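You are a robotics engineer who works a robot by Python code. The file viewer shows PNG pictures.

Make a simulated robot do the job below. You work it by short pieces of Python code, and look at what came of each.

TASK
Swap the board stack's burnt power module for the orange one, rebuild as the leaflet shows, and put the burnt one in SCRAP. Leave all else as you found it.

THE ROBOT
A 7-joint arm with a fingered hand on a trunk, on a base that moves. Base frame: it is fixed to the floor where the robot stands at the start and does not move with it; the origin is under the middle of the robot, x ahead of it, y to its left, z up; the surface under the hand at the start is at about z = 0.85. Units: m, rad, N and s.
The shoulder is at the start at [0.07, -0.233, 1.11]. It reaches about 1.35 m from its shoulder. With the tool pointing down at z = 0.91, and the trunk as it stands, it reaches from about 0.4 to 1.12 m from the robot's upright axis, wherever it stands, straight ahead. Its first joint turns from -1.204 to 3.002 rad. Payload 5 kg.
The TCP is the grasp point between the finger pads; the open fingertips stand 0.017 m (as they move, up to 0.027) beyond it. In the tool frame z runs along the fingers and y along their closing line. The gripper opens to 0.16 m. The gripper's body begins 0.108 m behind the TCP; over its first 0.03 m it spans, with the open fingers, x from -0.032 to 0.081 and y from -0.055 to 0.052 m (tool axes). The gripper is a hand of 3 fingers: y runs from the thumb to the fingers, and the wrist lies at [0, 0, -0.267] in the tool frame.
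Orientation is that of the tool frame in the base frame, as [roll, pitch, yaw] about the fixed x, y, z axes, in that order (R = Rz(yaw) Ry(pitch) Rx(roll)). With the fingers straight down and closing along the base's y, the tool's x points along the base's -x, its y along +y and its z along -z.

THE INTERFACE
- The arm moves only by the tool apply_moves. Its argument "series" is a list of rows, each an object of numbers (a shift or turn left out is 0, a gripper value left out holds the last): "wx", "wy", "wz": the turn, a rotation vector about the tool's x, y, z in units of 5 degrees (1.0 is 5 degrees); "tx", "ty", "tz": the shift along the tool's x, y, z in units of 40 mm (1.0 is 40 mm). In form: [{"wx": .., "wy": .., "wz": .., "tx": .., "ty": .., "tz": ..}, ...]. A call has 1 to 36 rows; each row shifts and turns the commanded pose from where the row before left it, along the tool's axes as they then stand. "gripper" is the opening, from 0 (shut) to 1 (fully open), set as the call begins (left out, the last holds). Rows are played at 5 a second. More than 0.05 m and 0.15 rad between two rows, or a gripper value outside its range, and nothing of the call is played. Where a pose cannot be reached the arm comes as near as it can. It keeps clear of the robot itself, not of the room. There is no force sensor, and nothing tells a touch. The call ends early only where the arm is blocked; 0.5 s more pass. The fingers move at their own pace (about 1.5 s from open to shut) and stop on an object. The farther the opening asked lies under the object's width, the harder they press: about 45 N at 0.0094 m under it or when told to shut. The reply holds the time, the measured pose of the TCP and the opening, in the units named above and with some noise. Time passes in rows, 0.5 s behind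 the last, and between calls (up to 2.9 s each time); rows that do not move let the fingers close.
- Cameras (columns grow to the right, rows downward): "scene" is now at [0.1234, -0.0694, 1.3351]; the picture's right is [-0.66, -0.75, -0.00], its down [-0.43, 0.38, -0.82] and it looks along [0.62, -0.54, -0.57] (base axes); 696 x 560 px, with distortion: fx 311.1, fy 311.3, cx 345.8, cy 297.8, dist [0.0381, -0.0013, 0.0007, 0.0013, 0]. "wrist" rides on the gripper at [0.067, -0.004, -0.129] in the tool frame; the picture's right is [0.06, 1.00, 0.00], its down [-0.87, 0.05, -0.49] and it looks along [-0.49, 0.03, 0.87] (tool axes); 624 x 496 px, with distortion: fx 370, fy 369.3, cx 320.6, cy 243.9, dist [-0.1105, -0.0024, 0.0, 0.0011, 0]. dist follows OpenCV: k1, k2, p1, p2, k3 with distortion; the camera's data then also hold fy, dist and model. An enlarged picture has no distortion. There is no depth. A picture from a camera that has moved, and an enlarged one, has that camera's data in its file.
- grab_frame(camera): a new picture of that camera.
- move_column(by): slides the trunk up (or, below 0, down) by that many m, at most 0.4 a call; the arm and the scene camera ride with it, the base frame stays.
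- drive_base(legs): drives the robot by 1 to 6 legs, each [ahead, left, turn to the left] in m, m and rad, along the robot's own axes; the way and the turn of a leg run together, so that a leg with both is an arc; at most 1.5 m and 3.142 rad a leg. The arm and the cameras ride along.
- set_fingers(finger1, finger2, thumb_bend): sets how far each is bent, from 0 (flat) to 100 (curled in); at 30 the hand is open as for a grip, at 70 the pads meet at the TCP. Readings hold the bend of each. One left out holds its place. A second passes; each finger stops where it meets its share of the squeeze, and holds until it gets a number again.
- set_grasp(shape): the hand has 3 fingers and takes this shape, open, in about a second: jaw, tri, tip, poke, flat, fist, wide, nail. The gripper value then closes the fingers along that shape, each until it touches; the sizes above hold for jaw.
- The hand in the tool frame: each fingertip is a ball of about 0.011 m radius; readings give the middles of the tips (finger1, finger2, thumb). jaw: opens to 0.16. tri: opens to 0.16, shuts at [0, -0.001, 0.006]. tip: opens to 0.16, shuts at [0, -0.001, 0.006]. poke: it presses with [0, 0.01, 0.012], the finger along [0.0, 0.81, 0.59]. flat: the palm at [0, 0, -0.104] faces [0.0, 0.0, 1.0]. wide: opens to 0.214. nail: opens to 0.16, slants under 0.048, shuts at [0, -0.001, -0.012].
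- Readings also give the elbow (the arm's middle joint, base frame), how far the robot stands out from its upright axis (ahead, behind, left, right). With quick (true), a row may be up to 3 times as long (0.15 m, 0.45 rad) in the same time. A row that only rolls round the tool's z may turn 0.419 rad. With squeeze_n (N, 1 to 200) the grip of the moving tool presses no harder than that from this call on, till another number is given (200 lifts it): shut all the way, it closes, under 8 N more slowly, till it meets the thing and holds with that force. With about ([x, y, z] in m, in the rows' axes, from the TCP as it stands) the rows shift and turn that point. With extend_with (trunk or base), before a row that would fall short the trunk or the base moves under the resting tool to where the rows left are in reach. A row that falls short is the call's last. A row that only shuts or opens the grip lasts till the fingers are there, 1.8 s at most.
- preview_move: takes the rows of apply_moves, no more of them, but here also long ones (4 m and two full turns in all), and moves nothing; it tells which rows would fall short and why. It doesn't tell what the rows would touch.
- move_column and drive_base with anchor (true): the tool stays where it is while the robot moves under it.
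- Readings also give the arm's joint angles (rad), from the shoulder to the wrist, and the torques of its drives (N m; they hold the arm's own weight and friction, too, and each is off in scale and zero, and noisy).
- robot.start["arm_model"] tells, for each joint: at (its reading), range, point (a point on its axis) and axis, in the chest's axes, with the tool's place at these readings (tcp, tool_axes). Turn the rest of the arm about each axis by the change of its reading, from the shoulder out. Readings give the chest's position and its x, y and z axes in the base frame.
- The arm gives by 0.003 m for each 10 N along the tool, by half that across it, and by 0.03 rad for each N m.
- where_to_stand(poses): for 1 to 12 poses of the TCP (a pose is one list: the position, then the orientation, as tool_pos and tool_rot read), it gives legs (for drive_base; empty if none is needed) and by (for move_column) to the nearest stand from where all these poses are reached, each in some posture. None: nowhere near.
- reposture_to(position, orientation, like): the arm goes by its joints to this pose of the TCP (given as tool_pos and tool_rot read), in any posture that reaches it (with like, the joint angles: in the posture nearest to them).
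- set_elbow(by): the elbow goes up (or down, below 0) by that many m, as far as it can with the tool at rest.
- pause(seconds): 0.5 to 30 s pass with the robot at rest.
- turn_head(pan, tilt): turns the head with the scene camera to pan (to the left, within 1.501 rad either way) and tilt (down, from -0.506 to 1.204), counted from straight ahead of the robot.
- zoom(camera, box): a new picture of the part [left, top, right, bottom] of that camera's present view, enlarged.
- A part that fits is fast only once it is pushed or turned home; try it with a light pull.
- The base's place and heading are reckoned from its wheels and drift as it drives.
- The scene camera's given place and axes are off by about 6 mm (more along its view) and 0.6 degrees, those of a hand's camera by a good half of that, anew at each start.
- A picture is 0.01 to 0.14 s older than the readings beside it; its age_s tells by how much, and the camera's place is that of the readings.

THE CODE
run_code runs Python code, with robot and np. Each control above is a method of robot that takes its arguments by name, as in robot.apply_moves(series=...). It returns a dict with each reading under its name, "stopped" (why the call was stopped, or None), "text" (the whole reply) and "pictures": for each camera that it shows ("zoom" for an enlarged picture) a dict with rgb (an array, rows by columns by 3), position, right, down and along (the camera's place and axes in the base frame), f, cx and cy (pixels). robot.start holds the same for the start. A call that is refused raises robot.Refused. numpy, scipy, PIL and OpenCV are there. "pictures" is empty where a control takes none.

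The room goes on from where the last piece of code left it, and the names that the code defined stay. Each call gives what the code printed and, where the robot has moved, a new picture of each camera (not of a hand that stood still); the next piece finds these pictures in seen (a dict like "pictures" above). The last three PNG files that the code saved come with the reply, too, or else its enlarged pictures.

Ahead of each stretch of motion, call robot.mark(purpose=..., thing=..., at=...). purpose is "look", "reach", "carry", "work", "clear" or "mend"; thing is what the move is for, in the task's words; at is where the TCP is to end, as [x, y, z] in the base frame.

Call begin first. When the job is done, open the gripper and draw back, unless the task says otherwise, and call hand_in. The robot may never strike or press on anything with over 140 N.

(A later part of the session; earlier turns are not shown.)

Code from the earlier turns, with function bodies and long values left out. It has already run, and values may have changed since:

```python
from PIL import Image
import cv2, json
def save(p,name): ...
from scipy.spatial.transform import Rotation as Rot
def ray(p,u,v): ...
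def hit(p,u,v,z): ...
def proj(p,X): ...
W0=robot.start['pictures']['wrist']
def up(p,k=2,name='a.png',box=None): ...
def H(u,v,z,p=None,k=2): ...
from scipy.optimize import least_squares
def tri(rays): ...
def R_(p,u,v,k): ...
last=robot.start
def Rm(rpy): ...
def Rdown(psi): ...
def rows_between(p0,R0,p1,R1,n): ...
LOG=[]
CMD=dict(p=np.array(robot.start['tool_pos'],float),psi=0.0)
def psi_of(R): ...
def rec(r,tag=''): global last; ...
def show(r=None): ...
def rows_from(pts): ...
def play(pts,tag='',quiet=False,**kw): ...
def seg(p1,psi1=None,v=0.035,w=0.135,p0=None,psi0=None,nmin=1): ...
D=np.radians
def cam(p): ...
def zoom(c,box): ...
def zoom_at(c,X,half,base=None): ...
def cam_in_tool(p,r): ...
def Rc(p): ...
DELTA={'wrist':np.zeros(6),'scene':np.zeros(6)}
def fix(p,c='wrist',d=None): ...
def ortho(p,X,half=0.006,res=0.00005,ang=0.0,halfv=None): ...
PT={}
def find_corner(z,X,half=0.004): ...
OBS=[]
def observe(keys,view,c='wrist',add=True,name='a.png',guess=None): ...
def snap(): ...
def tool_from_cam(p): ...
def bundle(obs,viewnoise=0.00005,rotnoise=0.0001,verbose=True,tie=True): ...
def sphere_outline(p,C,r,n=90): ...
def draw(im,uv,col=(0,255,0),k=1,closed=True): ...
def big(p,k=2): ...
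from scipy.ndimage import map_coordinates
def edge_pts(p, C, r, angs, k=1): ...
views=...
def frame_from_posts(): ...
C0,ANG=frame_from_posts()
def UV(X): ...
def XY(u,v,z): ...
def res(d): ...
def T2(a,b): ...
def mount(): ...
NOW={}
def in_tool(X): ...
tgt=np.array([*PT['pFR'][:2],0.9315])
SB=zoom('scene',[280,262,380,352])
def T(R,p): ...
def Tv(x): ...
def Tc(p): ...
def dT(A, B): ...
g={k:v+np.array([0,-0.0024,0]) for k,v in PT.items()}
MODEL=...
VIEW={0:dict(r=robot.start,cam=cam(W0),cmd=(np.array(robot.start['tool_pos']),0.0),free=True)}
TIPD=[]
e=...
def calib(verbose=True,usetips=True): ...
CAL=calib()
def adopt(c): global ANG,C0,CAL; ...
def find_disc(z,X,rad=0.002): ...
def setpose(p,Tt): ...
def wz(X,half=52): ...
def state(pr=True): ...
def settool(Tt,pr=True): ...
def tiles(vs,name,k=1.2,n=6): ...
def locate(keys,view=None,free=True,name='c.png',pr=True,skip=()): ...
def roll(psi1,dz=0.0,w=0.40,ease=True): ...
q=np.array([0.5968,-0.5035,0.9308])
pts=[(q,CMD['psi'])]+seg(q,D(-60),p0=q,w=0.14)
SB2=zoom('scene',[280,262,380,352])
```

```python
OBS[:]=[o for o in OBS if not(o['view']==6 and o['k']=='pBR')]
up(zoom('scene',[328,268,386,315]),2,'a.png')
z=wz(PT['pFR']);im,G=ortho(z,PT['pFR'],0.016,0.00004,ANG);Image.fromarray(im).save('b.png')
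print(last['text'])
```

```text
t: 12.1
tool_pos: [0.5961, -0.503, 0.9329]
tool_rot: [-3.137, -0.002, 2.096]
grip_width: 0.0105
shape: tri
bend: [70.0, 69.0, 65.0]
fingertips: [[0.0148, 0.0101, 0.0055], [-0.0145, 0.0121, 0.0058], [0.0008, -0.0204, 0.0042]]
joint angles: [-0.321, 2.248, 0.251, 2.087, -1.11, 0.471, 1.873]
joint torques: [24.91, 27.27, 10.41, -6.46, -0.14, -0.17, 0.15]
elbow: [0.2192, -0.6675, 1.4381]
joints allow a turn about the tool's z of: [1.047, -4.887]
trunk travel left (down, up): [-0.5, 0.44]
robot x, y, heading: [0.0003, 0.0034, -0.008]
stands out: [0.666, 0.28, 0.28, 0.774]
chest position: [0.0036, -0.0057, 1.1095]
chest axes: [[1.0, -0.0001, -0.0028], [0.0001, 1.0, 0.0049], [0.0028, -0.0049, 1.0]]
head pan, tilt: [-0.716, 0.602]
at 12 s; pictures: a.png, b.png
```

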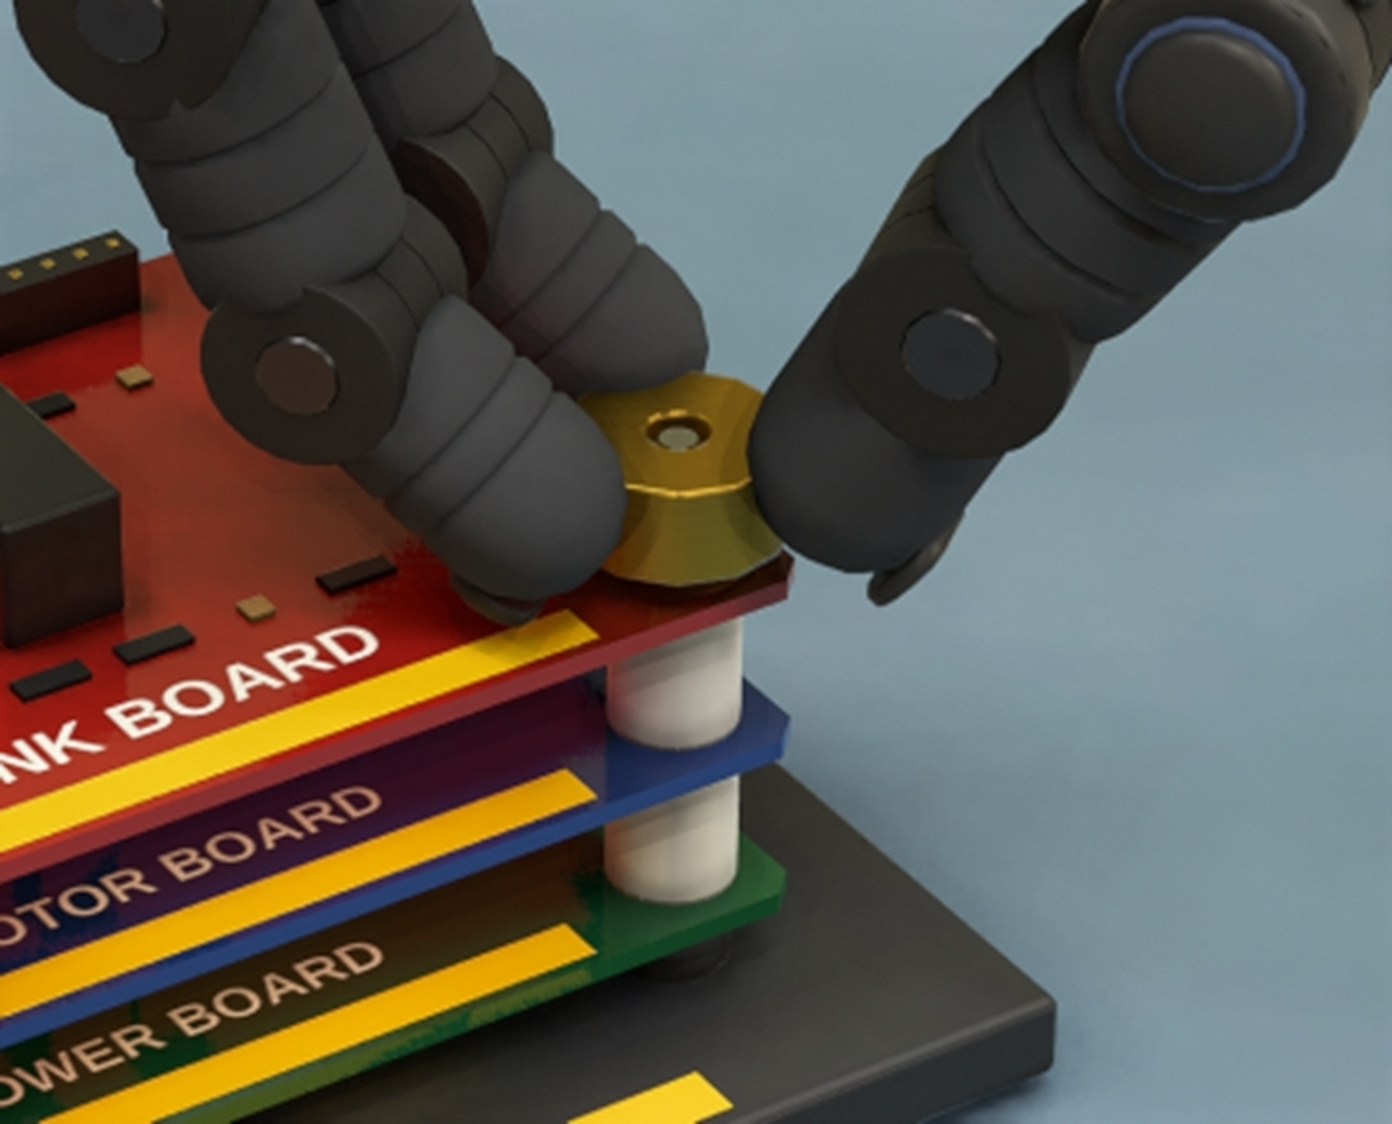

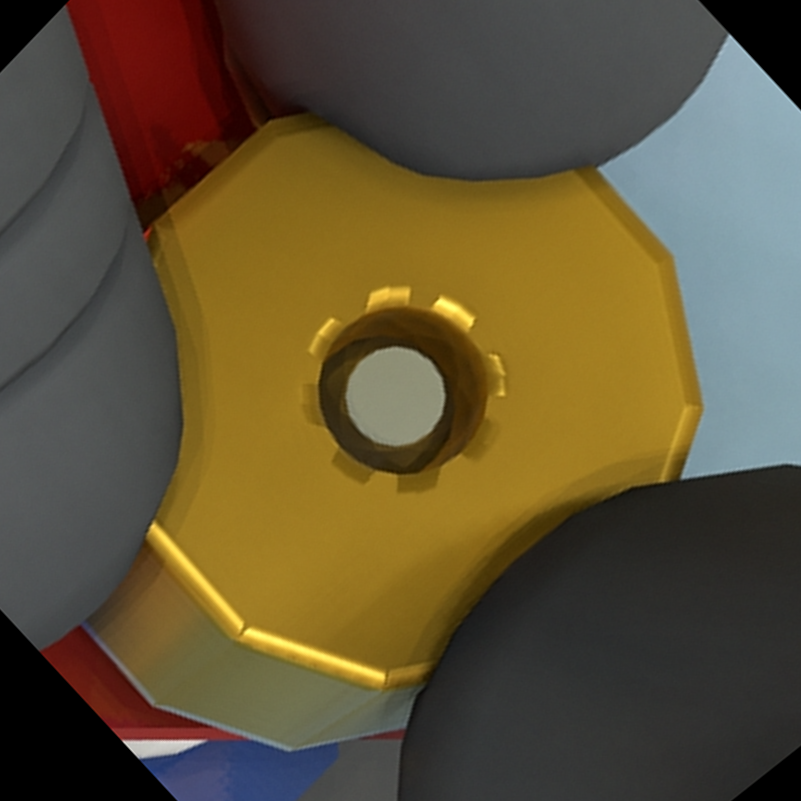

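```python
try:
    play(roll(D(210),dz=0.0012),'turn1',squeeze_n=12)
    print('dz allowed')
except robot.Refused as e:
    print('refused',e)
    q=CMD['p']+[0,0,0.0008];pts=[(q,CMD['psi']+0.14)]
    n=12;pts+=[(q,CMD['psi']+0.14+(D(210)-CMD['psi']-0.14)*(i+1)/n) for i in range(n)]
    play(pts,'turn1',squeeze_n=12)
state();locate(list(PT));print(in_tool(PT['pFR']))
up(zoom('scene',[328,268,386,315]),1.5,'a.png')
z=wz(PT['pFR']);im,G=ortho(z,PT['pFR'],0.016,0.00004,ANG);Image.fromarray(im).save('b.png')
```

```text
t 15.1 stop None cmd [ 0.5968 -0.5035  0.932 ] 210.0 err mm [-0.1  0.8  1.2] rot err [-0.0014 -0.0008  0.0004] w 0.0104
   j [-0.267, 2.512, -0.03, 2.11, -0.724, 0.546, -2.752] tq [25.08, 25.01, 8.31, -4.63, -0.28, 0.84, -0.14] tips [[0.0148, 0.0116, 0.0066], [-0.0149, 0.0114, 0.007], [0.0008, -0.0204, 0.0042]] chest z 1.1102
dz allowed
  TCP [ 0.5972 -0.5026  0.933 ] off [ 0.4481  0.8521  1.0199 -0.8574 -0.7014  0.5778]
  feats {'pFR': 0.07, 'pFL': 0.03, 'pBR': 0.1, 's1': 4.51, 's4': 4.06, 'r1': 1.99, 'r2': 0.04, 'r3': 0.05, 'r4': 0.03} shift from readings [-0.0636  0.1632  0.4903 -0.0802  0.1281  0.2218]
  TCP [ 0.5972 -0.5025  0.9335] off [ 0.3845  1.0153  1.5102 -0.9375 -0.5733  0.7997]
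[-0.7175  0.5065  6.7761]
at 15 s; pictures: scene, wrist, c.png, a.png, b.png
```

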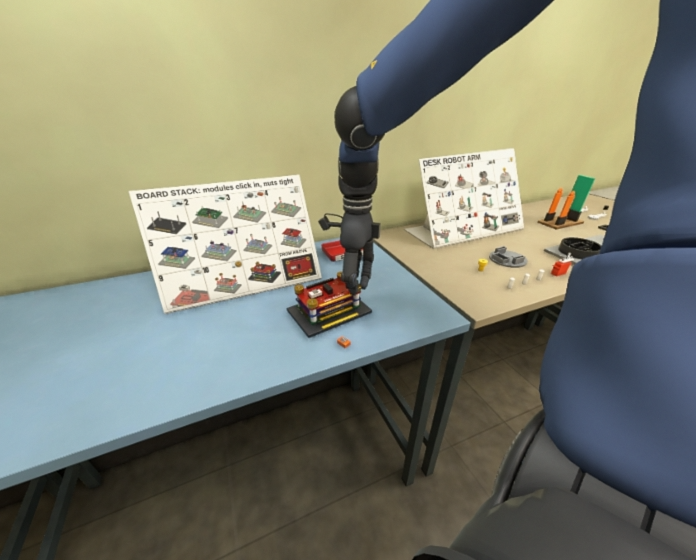

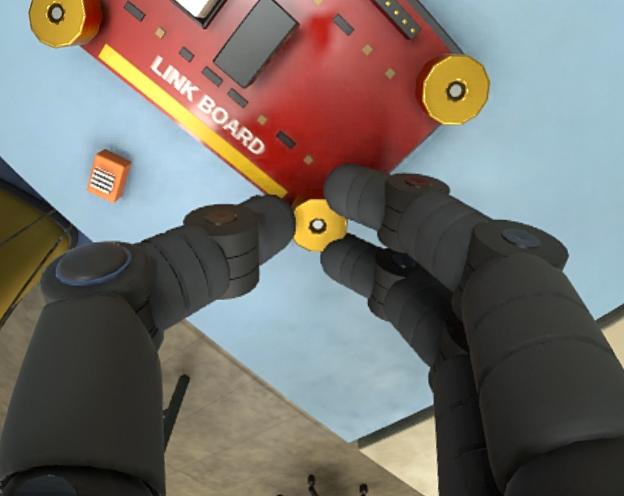

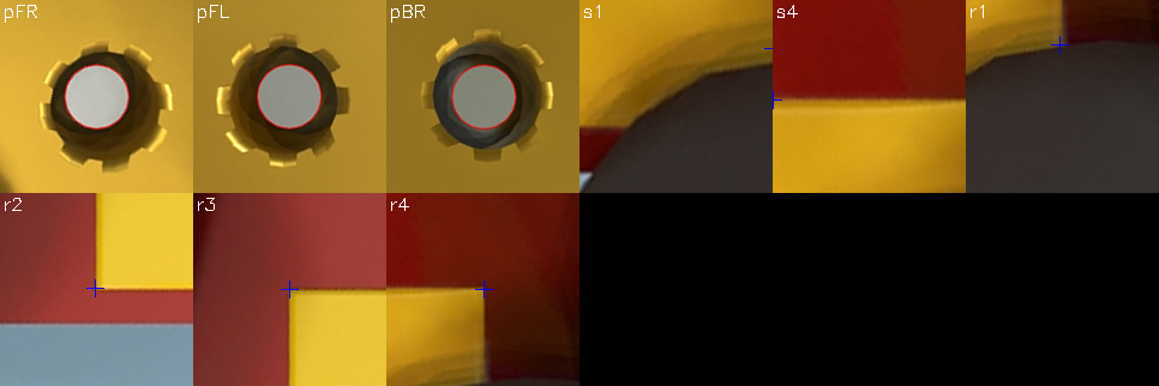

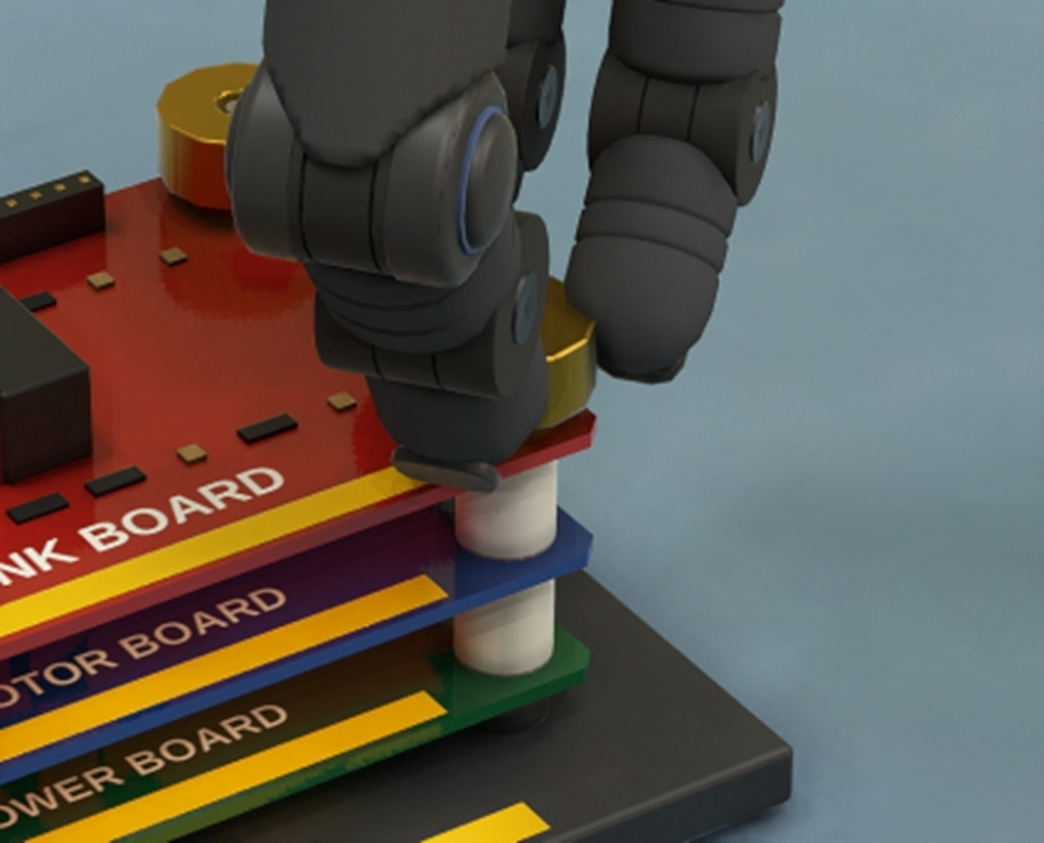

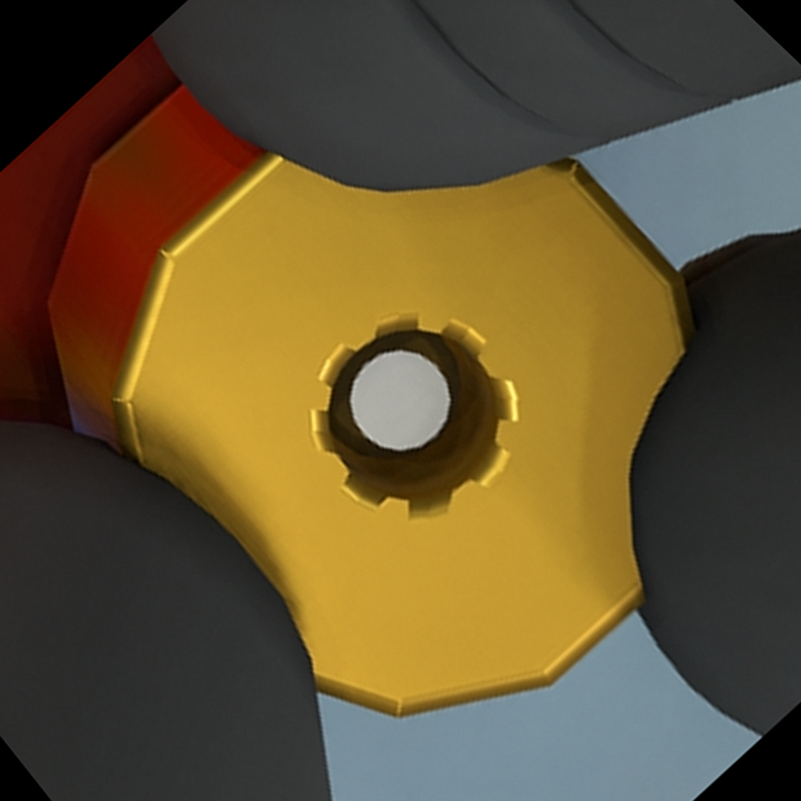

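```python
def hold(): return [(CMD['p'].copy(),CMD['psi'])]
play(hold()+roll(D(60)),'back1',gripper=0.2);state();locate(list(PT),7,name='a.png');print(in_tool(PT['pFR']))
lim=last["joints allow a turn about the tool's z of"];print(lim)
play(roll(D(-112)),'back2');state();locate(list(PT),8,name='b.png');print(in_tool(PT['pFR']))
print(last["joints allow a turn about the tool's z of"])
c_=calib()
```

```text
t 18.2 stop None cmd [ 0.5968 -0.5035  0.932 ] 60.0 err mm [0.2 0.3 2.1] rot err [ 0.0004 -0.0032 -0.0056] w 0.0341
   j [-0.312, 2.243, 0.25, 2.093, -1.112, 0.468, -0.213] tq [26.81, 29.67, 12.1, -5.38, 0.12, -0.1, -0.03] tips [[0.0146, 0.0272, 0.0063], [-0.0142, 0.0267, 0.0061], [-0.0007, -0.028, 0.0038]] chest z 1.1102
  TCP [ 0.5966 -0.5033  0.9343] off [-0.2213  0.2251  2.3246  1.1882 -2.8248 -5.8866]
  feats {'pFR': 0.16, 'pFL': 0.07, 'pBR': 3.64, 'pBL': 0.15, 's1': 0.71, 's2': 1.79, 's3': 0.04, 's4': 0.14, 'r1': 0.72, 'r2': 0.04, 'r3': 0.05, 'r4': 3.5} shift from readings [-0.0103 -0.0786 -0.4232  0.3282 -0.7999  0.5659]
  TCP [ 0.5966 -0.5034  0.9339] off [-0.2316  0.1466  1.9014  1.5196 -3.6234 -5.3208]
[-0.1608 -0.1684  7.1677]
[3.142, -2.793]
t 20.4 stop None cmd [ 0.5968 -0.5035  0.932 ] -112.0 err mm [-1.3  0.   1.6] rot err [-0.0009  0.0032 -0.0038] w 0.0341
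   j [-0.374, 2.155, 0.384, 2.079, -1.248, 0.436, 2.761] tq [26.46, 28.43, 12.46, -5.12, 0.26, -0.3, 0.08] tips [[0.0146, 0.0272, 0.0063], [-0.0142, 0.0267, 0.0061], [-0.0007, -0.028, 0.0038]] chest z 1.1104
  TCP [ 0.5957 -0.5032  0.9335] off [-1.1033  0.2816  1.543  -1.032   2.7494 -5.118 ]
  feats {'pFR': 0.01, 'pBR': 0.03, 's1': 0.02, 's4': 0.06, 'r1': 0.04, 'r4': 0.04} shift from readings [ 0.4575  0.3037 -0.1063  0.445  -0.1305 -0.5877]
  TCP [ 0.5962 -0.5029  0.9334] off [-0.6458  0.5853  1.4367 -0.5858  2.6203 -5.7051]
[-0.0824  0.7736  6.7004]
[0.175, -5.76]
cost 41.6620431716739 delta [ 1.1361 -0.4347  3.3922 -0.5655  2.1021 -2.8092] sd [0.2835 0.2512 0.4912 0.7176 1.1134 1.7092]
S [ 0.6404 -0.4493  0.8628 -1.7228] [0.2463 0.1944 0.5556 2.0088] zz [-0.2692 -0.1603] rr [10.6198 11.5985] X [  65.4219   -2.8163 -125.5991]
0 off [ 0.5565 -0.5596  0.0201 -0.3707  0.9869  0.3013] | read [-0.5565  0.5596 -0.0201] cam [ 0.842  -0.7568  0.2024] FR in tool [-37.938  279.1906 146.5909]
1 off [-2.9795 -0.5827  4.3573  1.6169  1.572   1.8666] | read [-0.4205  0.0827 -1.1573] cam [-0.0546  0.0646 -0.0111] FR in tool [-10.2654  -1.1562 107.3489]
2 off [-1.1329  0.4413  1.5279  4.9967  0.9894  1.9838] | read [ 0.6329 -0.1413 -0.0279] cam [ 0.0572  0.1591 -0.9817] FR in tool [ 1.2673 -0.5493 66.546 ]
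3 off [ 0.1306 -0.2219  1.1938  0.8432  3.7397 -1.7067] | read [ 0.5694 -0.2781 -0.1938] cam [ 0.0015  1.0829 -0.4504] FR in tool [ 0.1362 -1.5304 29.2111]
4 off [-0.745   0.1057  1.2332  0.3476  2.8822  1.3627] | read [-0.5208  0.9008  0.5817] cam [-0.3115 -0.1598 -0.2609] FR in tool [0.281  0.7144 5.0277]
5 off [-0.7382  0.6835  1.9017  0.1326  3.0884  1.1078] | read [-0.0865 -0.028   0.2132] cam [ 0.4059 -0.9096  0.6774] FR in tool [-1.4996  0.2829  5.6998]
6 off [-0.4665  0.8285  1.9279  0.3859  4.5099  1.7293] | read [-0.2335 -0.3285  0.1721] cam [0.5344 0.2737 0.2865] FR in tool [-0.7856  0.074   5.7372]
7 off [-0.1679  0.1776  2.0083  1.3565 -3.6776 -5.1306] | read [0.3679 0.1224 0.0917] cam [-0.2427 -0.0224  0.5101] FR in tool [-0.0553 -0.0925  7.0203]
8 off [-0.8159  0.4932  1.534  -0.5701  2.7871 -5.6028] | read [-0.4841 -0.4932  0.066 ] cam [-0.3196  0.033  -0.0788] FR in tool [0.0249 0.8544 6.5436]
at 20 s; pictures: scene, wrist, a.png, b.png
```

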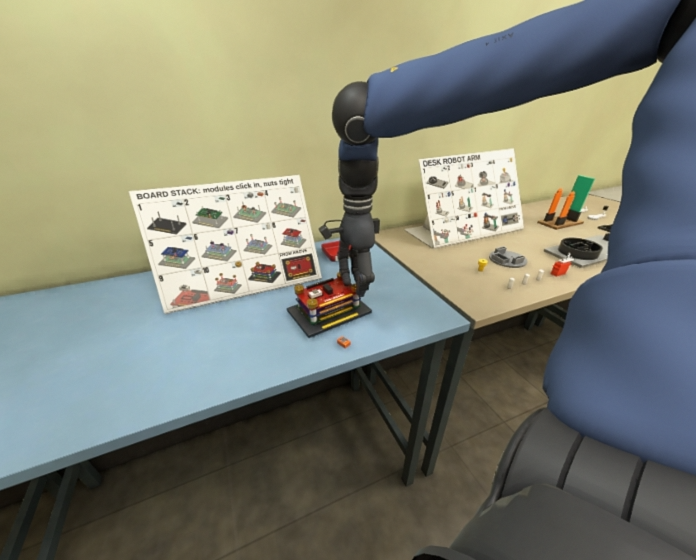

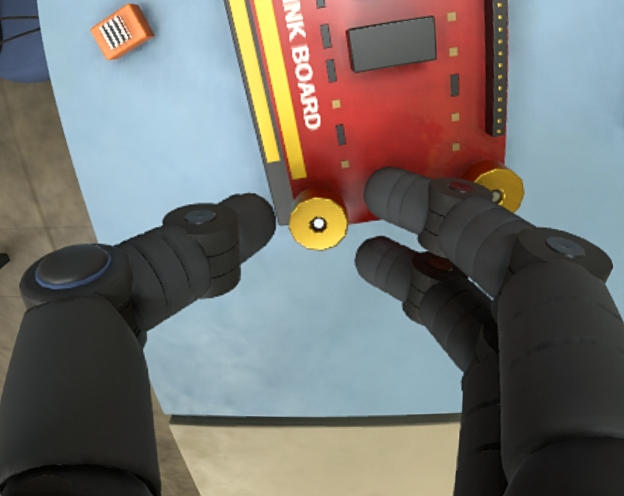

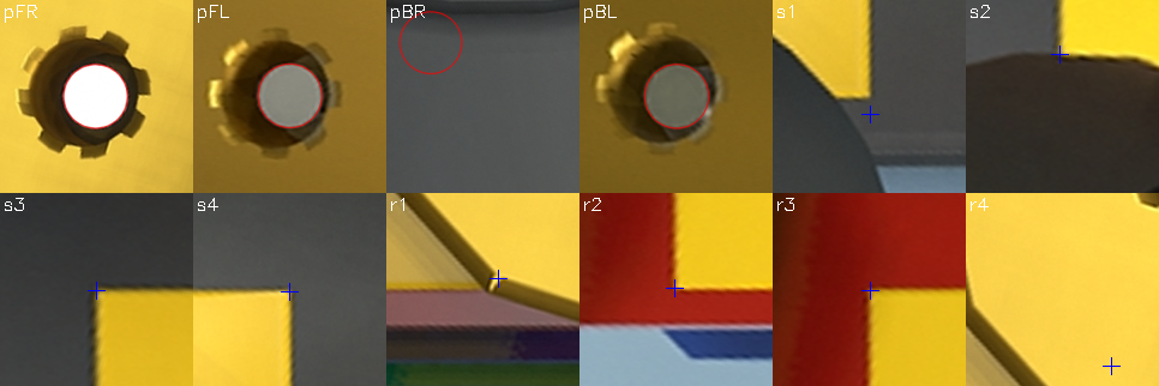

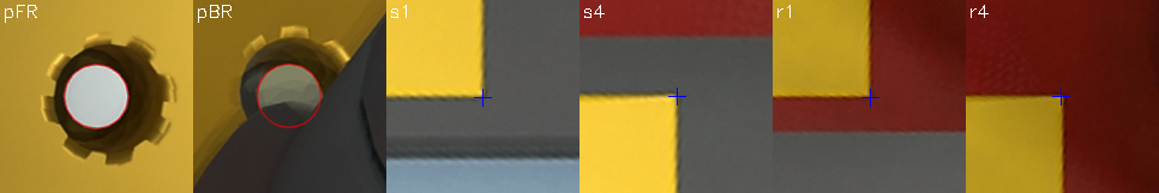

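```python
adopt(c_)
def nutfit(X,name=None,z=None):
    # fit the 6.6 mm bore rim of a nut's top face, assumed near X; returns apparent centre in the plane of X
    z=z or wz(X);im,G=ortho(z,X,0.008,ang=ANG);f=cv2.GaussianBlur(im.astype(np.float32)[...,0],(0,0),1.5)
    return im
play(hold()+roll(D(212),dz=0.0032),'turn2',gripper=0.0,squeeze_n=10);state();locate(list(PT));print(in_tool(PT['pFR']))
up(zoom('scene',[328,268,386,315]),1.5,'a.png')
z=wz(PT['pFR']);im,G=ortho(z,PT['pFR'],0.016,0.00004,ANG);Image.fromarray(im).save('b.png')
```

```text
t 25.2 stop None cmd [ 0.5968 -0.5035  0.9352] 212.0 err mm [-0.6  1.4  0.4] rot err [0.0014 0.0008 0.0015] w 0.0127
   j [-0.264, 2.431, 0.044, 2.105, -0.843, 0.532, -2.817] tq [27.57, 25.76, 10.62, -6.41, 0.17, 0.62, -0.11] tips [[0.0145, 0.0127, 0.0065], [-0.0152, 0.014, 0.0059], [0.0002, -0.0201, 0.0042]] chest z 1.1098
  TCP [ 0.5965 -0.5026  0.935 ] off [-0.3206  0.945  -0.1714  1.257   1.0826  0.8897]
  feats {'pFR': 0.23, 'pBR': 0.45, 's1': 3.22, 's4': 3.3, 'r1': 1.04, 'r2': 0.14, 'r3': 0.13, 'r4': 0.14} shift from readings [-0.1695  0.5145  0.6972  0.3451 -0.0613  0.2879]
  TCP [ 0.5963 -0.502   0.9357] off [-0.4901  1.4595  0.5258  1.6019  1.0212  1.1778]
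[-0.2887  1.336   8.7349]
at 25 s; pictures: scene, wrist, c.png, a.png, b.png
```

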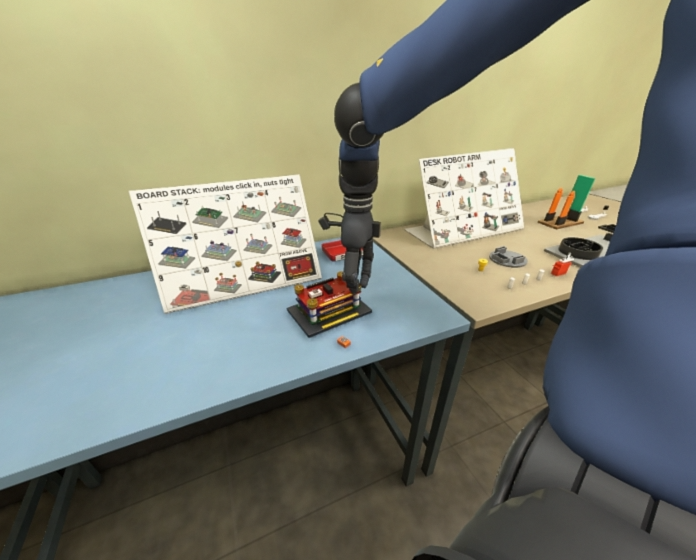

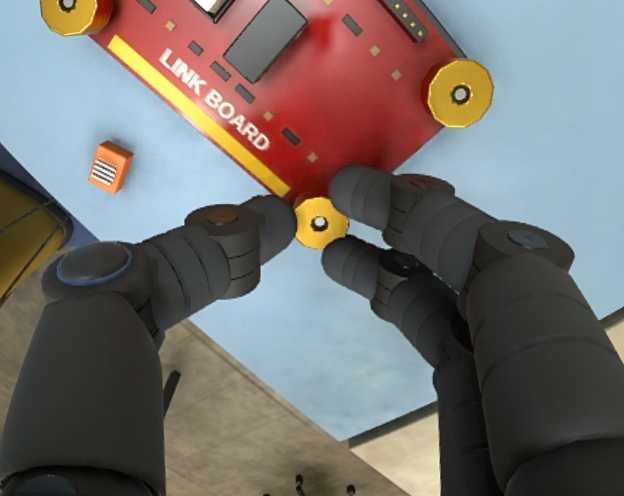

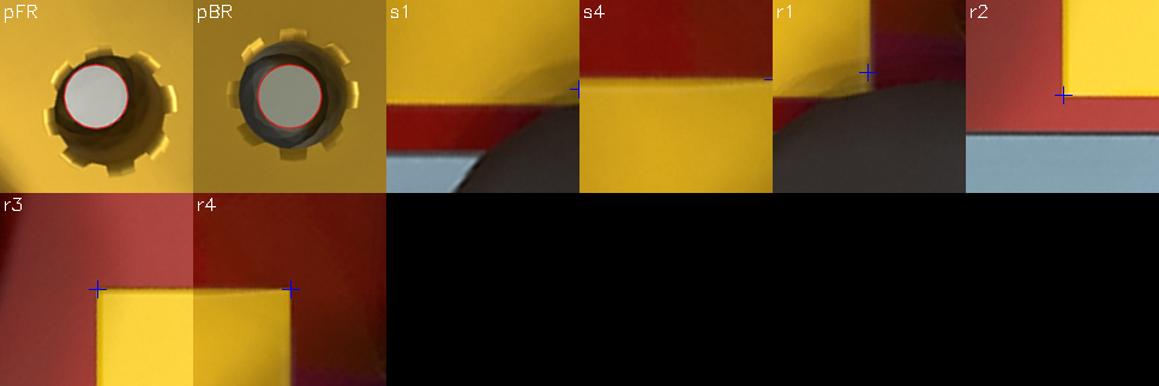

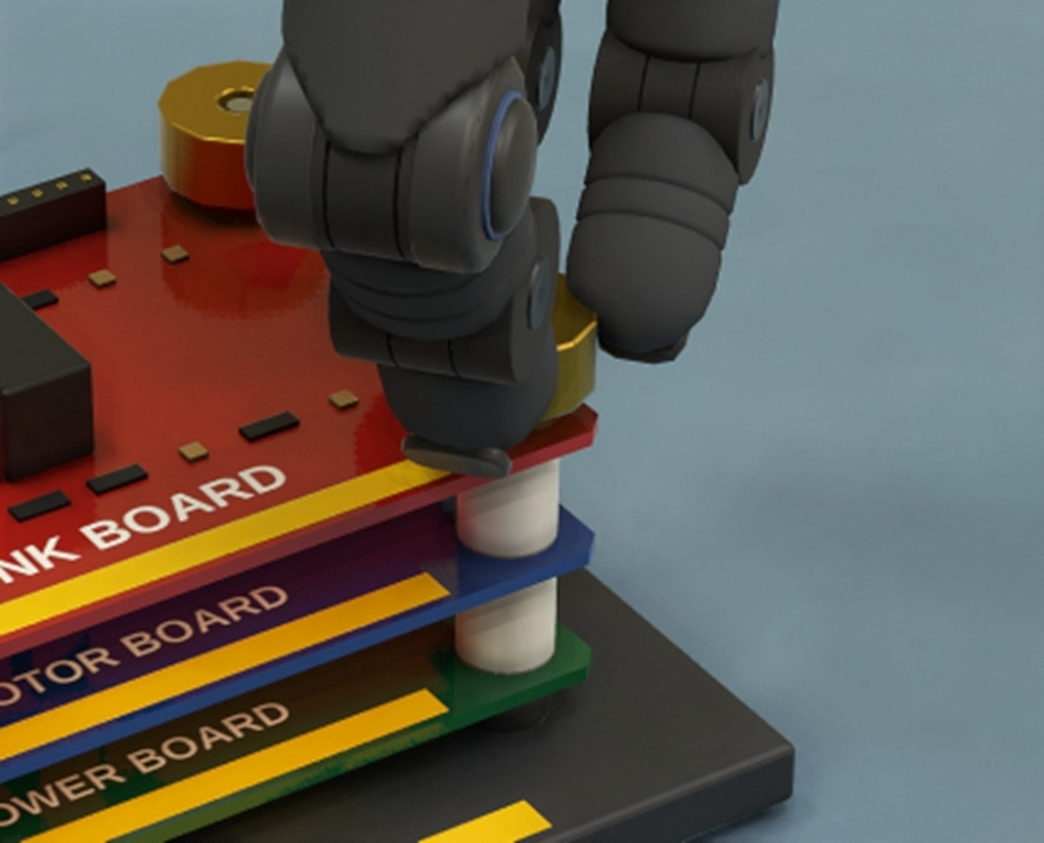

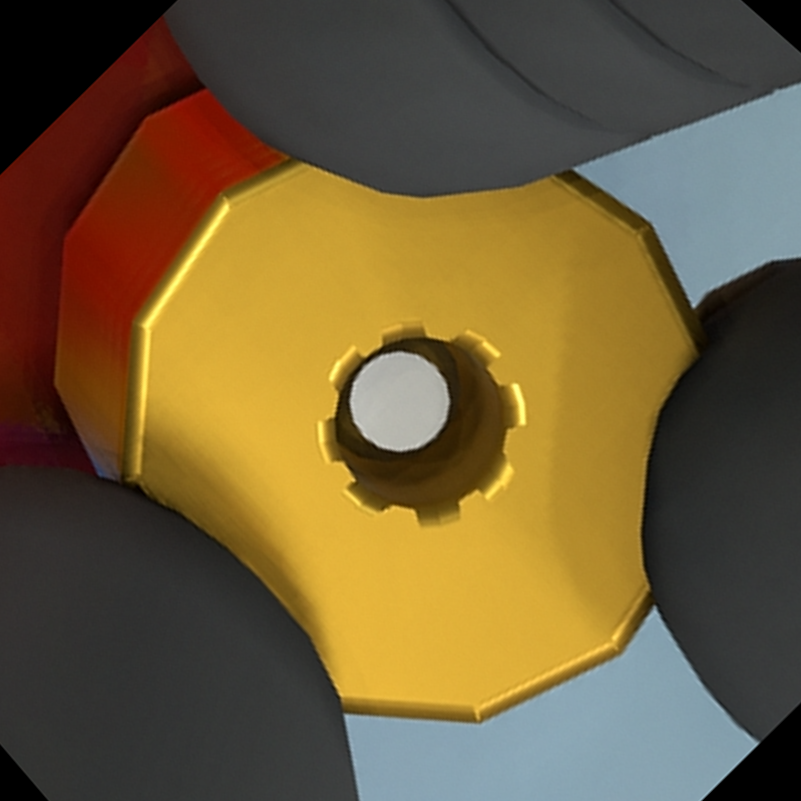

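```python
def rimfit(z,X,rad=0.0033,half=0.009,search=0.0045,sign=1):
    # centre of a dark bore rim, in the level plane through X
    im,G=ortho(z,X,half,ang=ANG);g=cv2.GaussianBlur(im.astype(np.float32)[...,0],(0,0),1.2)*sign
    n=g.shape[0];c=n//2;rp=rad/0.00005;k=int(rp+22);sr=int(search/0.00005)
    yy,xx=np.mgrid[-k:k+1,-k:k+1];rr=np.hypot(xx,yy)
    a=((rr<rp-2)&(rr>rp-12)).astype(np.float32);b=((rr>rp+2)&(rr<rp+20)).astype(np.float32)
    sc=cv2.filter2D(g,-1,b/b.sum()-a/a.sum());sub=sc[c-sr:c+sr+1,c-sr:c+sr+1];i,j=np.unravel_index(sub.argmax(),sub.shape);cy,cx=i+c-sr+0.,j+c-sr+0.
    t=np.linspace(0,2*np.pi,90,endpoint=False);s=np.arange(rp-9,rp+9,0.25)
    for it in range(2):
        v=map_coordinates(g,[cy+np.sin(t)[:,None]*s,cx+np.cos(t)[:,None]*s],order=1)
        dv=np.gradient(cv2.GaussianBlur(v,(9,1),2),axis=1);r_=s[dv.argmax(1)];m=np.median(dv.max(1));w=np.sqrt(np.clip(dv.max(1),0,m)/m)
        f=least_squares(lambda x:w*(x[0]*np.cos(t)+x[1]*np.sin(t)+x[2]-r_),[0,0,rp],loss='cauchy',f_scale=0.8);cx+=f.x[0];cy+=f.x[1]
    vis=im.copy();cv2.circle(vis,(int(cx*16),int(cy*16)),int(f.x[2]*16),(255,0,0),1,cv2.LINE_AA,4)
    return G[0,0]+(G[0,1]-G[0,0])*cx+(G[1,0]-G[0,0])*cy,f.x[2]*0.05,vis
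def nut_rise(k):
    X=PT[k];z=wz(X);Pp,s,_=find_disc(z,X);Pn,r_,vis=rimfit(z,X)
    if abs(s-2)>0.1 or np.linalg.norm(Pp-X)>0.0012: Pp=X
    o=z['position'];h=(Pp-o)[:2];L=np.linalg.norm(h);h/=L;d=(Pn-Pp)[:2]
    al=d@h;rise=(o[2]-X[2])*al/(L+al)
    print('  nut top over post tip mm %.2f'%(rise*1000),'sideways %.2f'%((d[0]*h[1]-d[1]*h[0])*1000),'bore r %.2f'%r_)
    return rise,ortho(z,X,0.015,0.00007,ANG)[0]
print(nut_rise('pFR')[0])
play(hold()+roll(D(-116),dz=-0.0030),'back',gripper=0.2);state();locate(list(PT),9,name=None);print(in_tool(PT['pFR']));v=[nut_rise('pFR')[1]]
play(hold()+roll(D(0),dz=0.0024),'turn3a',gripper=0.0,squeeze_n=10);state();locate(list(PT),name=None);print(in_tool(PT['pFR']));v.append(nut_rise('pFR')[1])
tiles(v,'a.png')
```

```text
nut top over post tip mm 2.46 sideways 0.00 bore r 3.45
0.002460959275749493
t 30.1 stop None cmd [ 0.5968 -0.5035  0.9322] -116.0 err mm [-1.2  1.2  0.6] rot err [ 0.0016  0.0055 -0.001 ] w 0.0309
   j [-0.361, 2.169, 0.358, 2.08, -1.223, 0.445, 2.831] tq [26.13, 27.89, 14.18, -5.82, 0.11, -0.18, 0.09] tips [[0.0147, 0.0257, 0.0064], [-0.0147, 0.026, 0.0061], [0.0001, -0.0278, 0.0052]] chest z 1.1095
  TCP [ 0.5963 -0.5028  0.9335] off [-0.5393  0.6828  1.308   2.4121  4.3966 -2.0915]
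  feats {'pFR': 0.01, 'pBR': 0.03, 's1': 0.03, 's4': 0.02, 'r1': 0.03, 'r4': 0.04} shift from readings [-0.4491  0.6923  0.0324  0.3118 -0.3953 -0.4076]
  TCP [ 0.5958 -0.5021  0.9335] off [-0.9884  1.3751  1.3404  2.7251  4.0011 -2.498 ]
[-0.6497  1.4108  6.5449]
  nut top over post tip mm 2.46 sideways -0.00 bore r 3.45
t 33.0 stop None cmd [ 0.5968 -0.5035  0.9346] 0.0 err mm [-1.   1.3  0.8] rot err [0.0036 0.002  0.0056] w 0.0106
   j [-0.302, 2.271, 0.216, 2.091, -1.073, 0.483, 0.827] tq [27.93, 28.01, 13.33, -4.62, 0.19, 1.16, 0.18] tips [[0.0151, 0.0122, 0.0062], [-0.0133, 0.0124, 0.0058], [0.0002, -0.0213, 0.0046]] chest z 1.109
  TCP [ 0.5955 -0.5031  0.9348] off [-1.2884  0.3834  0.2298  3.6459  2.4153  5.677 ]
  feats {'pFR': 0.03, 'pFL': 0.19, 'pBR': 0.16, 'pBL': 0.33, 's1': 0.04, 's2': 0.15, 's3': 0.14, 's4': 0.06, 'r1': 3.67, 'r2': 3.71, 'r3': 0.13, 'r4': 2.04} shift from readings [ 0.6936 -0.7725 -0.567   0.1096 -2.2152 -1.0517]
  TCP [ 0.5962 -0.5039  0.9343] off [-0.5948 -0.389  -0.3372  3.7504  0.1979  4.6295]
[-0.5644  0.5472  7.2764]
  nut top over post tip mm 2.63 sideways 0.01 bore r 3.42
at 33 s; pictures: scene, wrist, a.png
```

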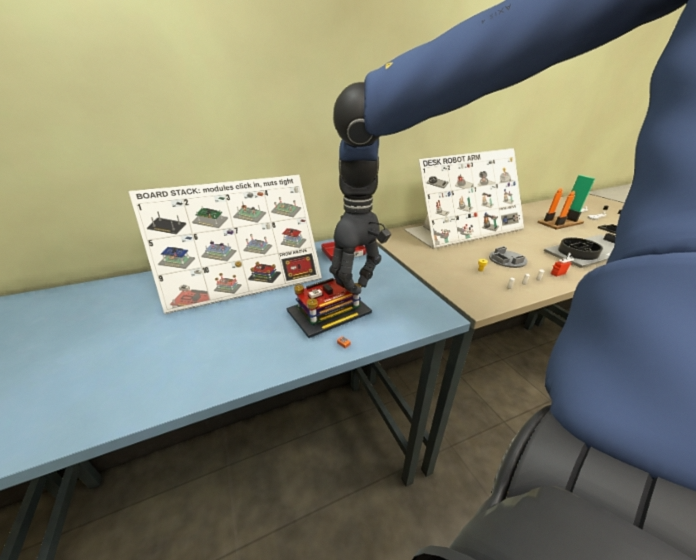

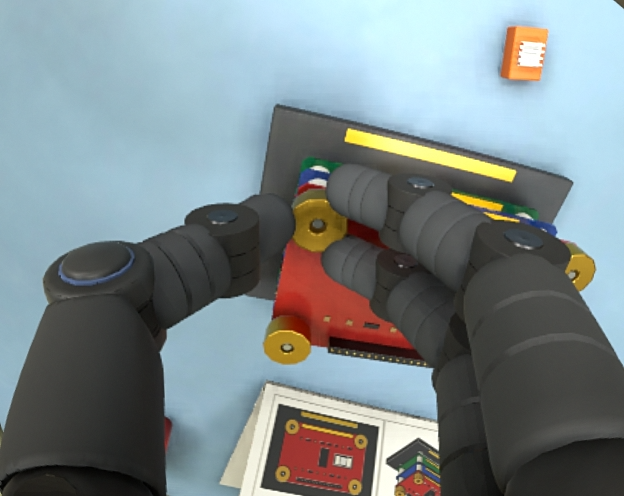

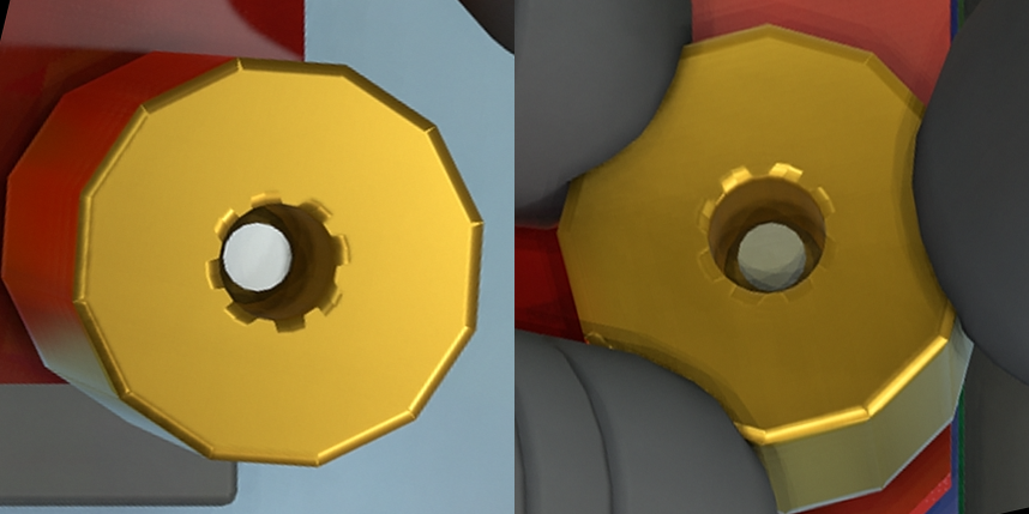

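```python
play(roll(D(210),dz=0.001),'turn3b');state();locate(list(PT),name=None);print(in_tool(PT['pFR']));v=[nut_rise('pFR')[1]]
tiles(v,'a.png')
up(zoom('scene',[328,268,386,315]),1.5,'b.png')
```

```text
t 35.6 stop None cmd [ 0.5968 -0.5035  0.9356] 210.0 err mm [-0.6  0.9 -1.2] rot err [-0.0005  0.002   0.0044] w 0.011
   j [-0.264, 2.471, 0.007, 2.107, -0.785, 0.541, -2.772] tq [27.27, 26.97, 10.13, -9.41, -0.11, -0.43, -0.03] tips [[0.0151, 0.0121, 0.0069], [-0.0133, 0.0124, 0.0058], [-0.0007, -0.02, 0.005]] chest z 1.1085
  TCP [ 0.5964 -0.503   0.9348] off [-0.4392  0.5337 -0.7811 -0.369   0.9987  3.7698]
  feats {'pFR': 0.2, 'pFL': 0.04, 'pBR': 0.44, 's1': 3.53, 's4': 3.27, 'r1': 1.44, 'r2': 0.11, 'r3': 0.09, 'r4': 0.19} shift from readings [ 0.0858  0.5545  0.6644  0.3274 -0.0307  0.2547]
  TCP [ 0.5964 -0.5024  0.9355] off [-0.3533  1.0883 -0.1168 -0.0418  0.9674  4.0246]
[-0.1703  0.9422  8.4946]
  nut top over post tip mm 3.30 sideways -0.00 bore r 3.48
at 36 s; pictures: scene, wrist, a.png, b.png
```

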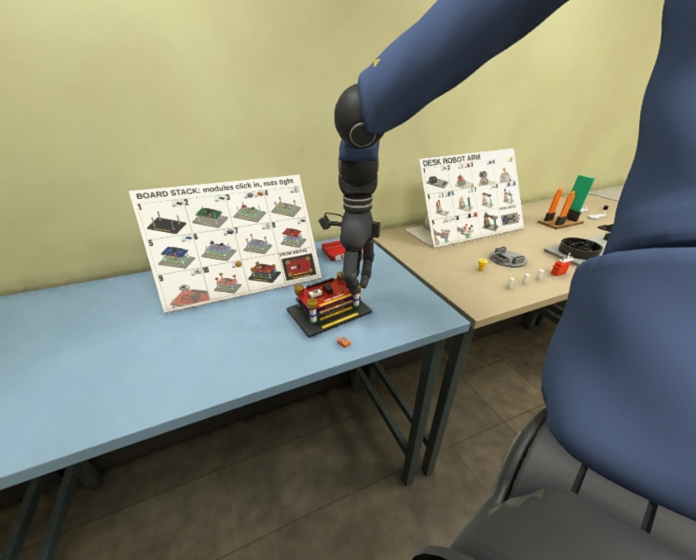

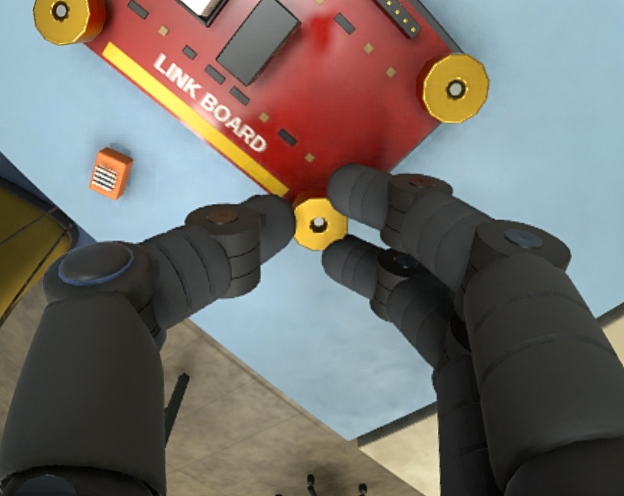

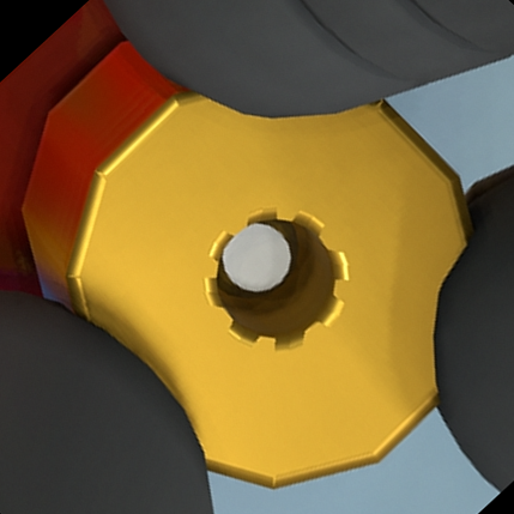

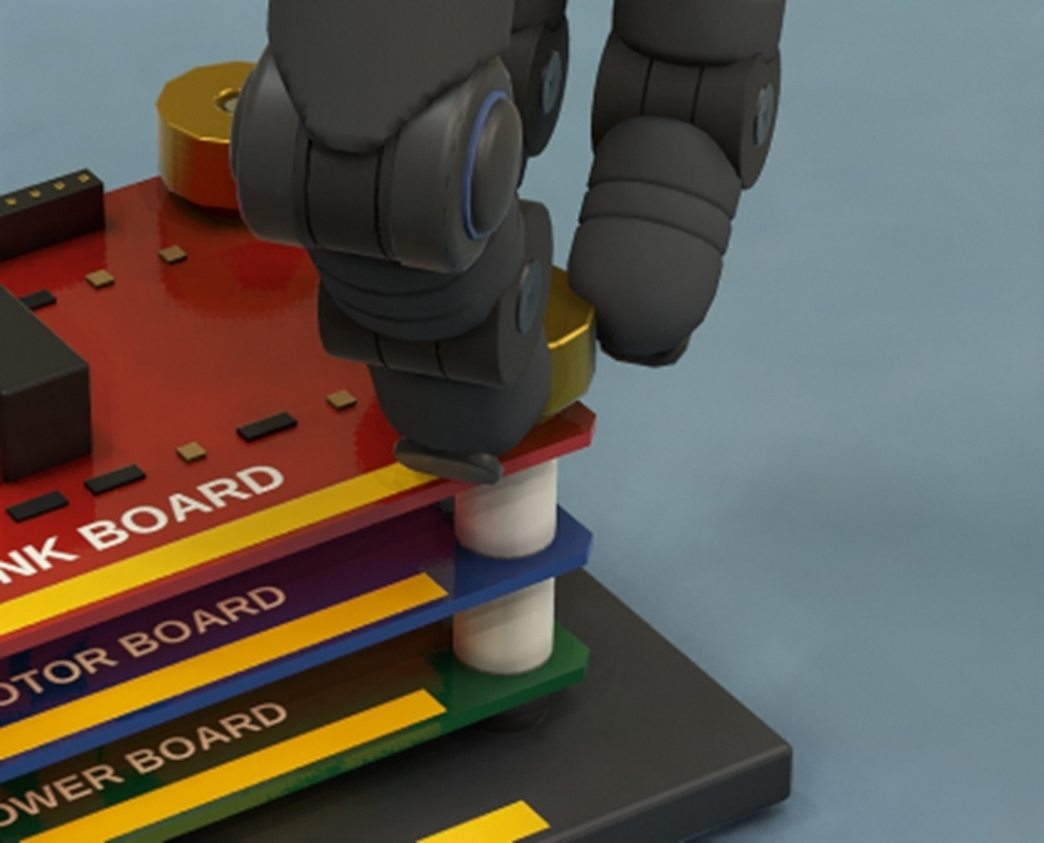

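```python
up(zoom('scene',[160,275,218,320]),1.5,'c.png')
play(hold()+roll(D(-116),dz=-0.0022),'back',gripper=0.2,quiet=True)
play(hold()+roll(D(40),dz=0.0024),'turn4a',gripper=0.0,squeeze_n=10);state();locate(list(PT),name=None);print(in_tool(PT['pFR']));h,im=nut_rise('pFR');v=[im]
if h<0.0042:
    play(roll(D(210),dz=0.0006),'turn4b');state();locate(list(PT),name=None);print(in_tool(PT['pFR']));v.append(nut_rise('pFR')[1])
tiles(v,'a.png')
up(zoom('scene',[328,268,386,315]),1.5,'b.png')
```

```text
t 43.5 stop None cmd [ 0.5968 -0.5035  0.9358] 40.0 err mm [-0.2  1.7  2. ] rot err [-0.0014  0.0041  0.0025] w 0.0115
   j [-0.288, 2.32, 0.171, 2.093, -1.019, 0.503, 0.145] tq [26.69, 26.16, 11.74, -5.95, 0.47, 0.87, 0.24] tips [[0.0143, 0.0114, 0.0055], [-0.0152, 0.0126, 0.0062], [0.0003, -0.02, 0.0053]] chest z 1.1089
  TCP [ 0.5963 -0.5024  0.9373] off [-0.4559  1.1221  1.4502 -2.0757  5.1983  3.1262]
  feats {'pFR': 2.86, 'pBR': 2.42, 'pBL': 1.34, 's1': 0.19, 's2': 1.75, 's3': 0.92, 's4': 0.55, 'r1': 1.84, 'r3': 0.47, 'r4': 1.76} shift from readings [ 0.4389 -0.1752 -2.3755 -0.5771 -0.8409  2.2039]
  TCP [ 0.5968 -0.5026  0.9349] off [-0.0171  0.9469 -0.9254 -2.6598  4.3561  5.3277]
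[ 0.4642 -0.5736  7.8882]
  nut top over post tip mm 6.20 sideways -0.76 bore r 3.47
at 44 s; pictures: scene, wrist, c.png, a.png, b.png
```

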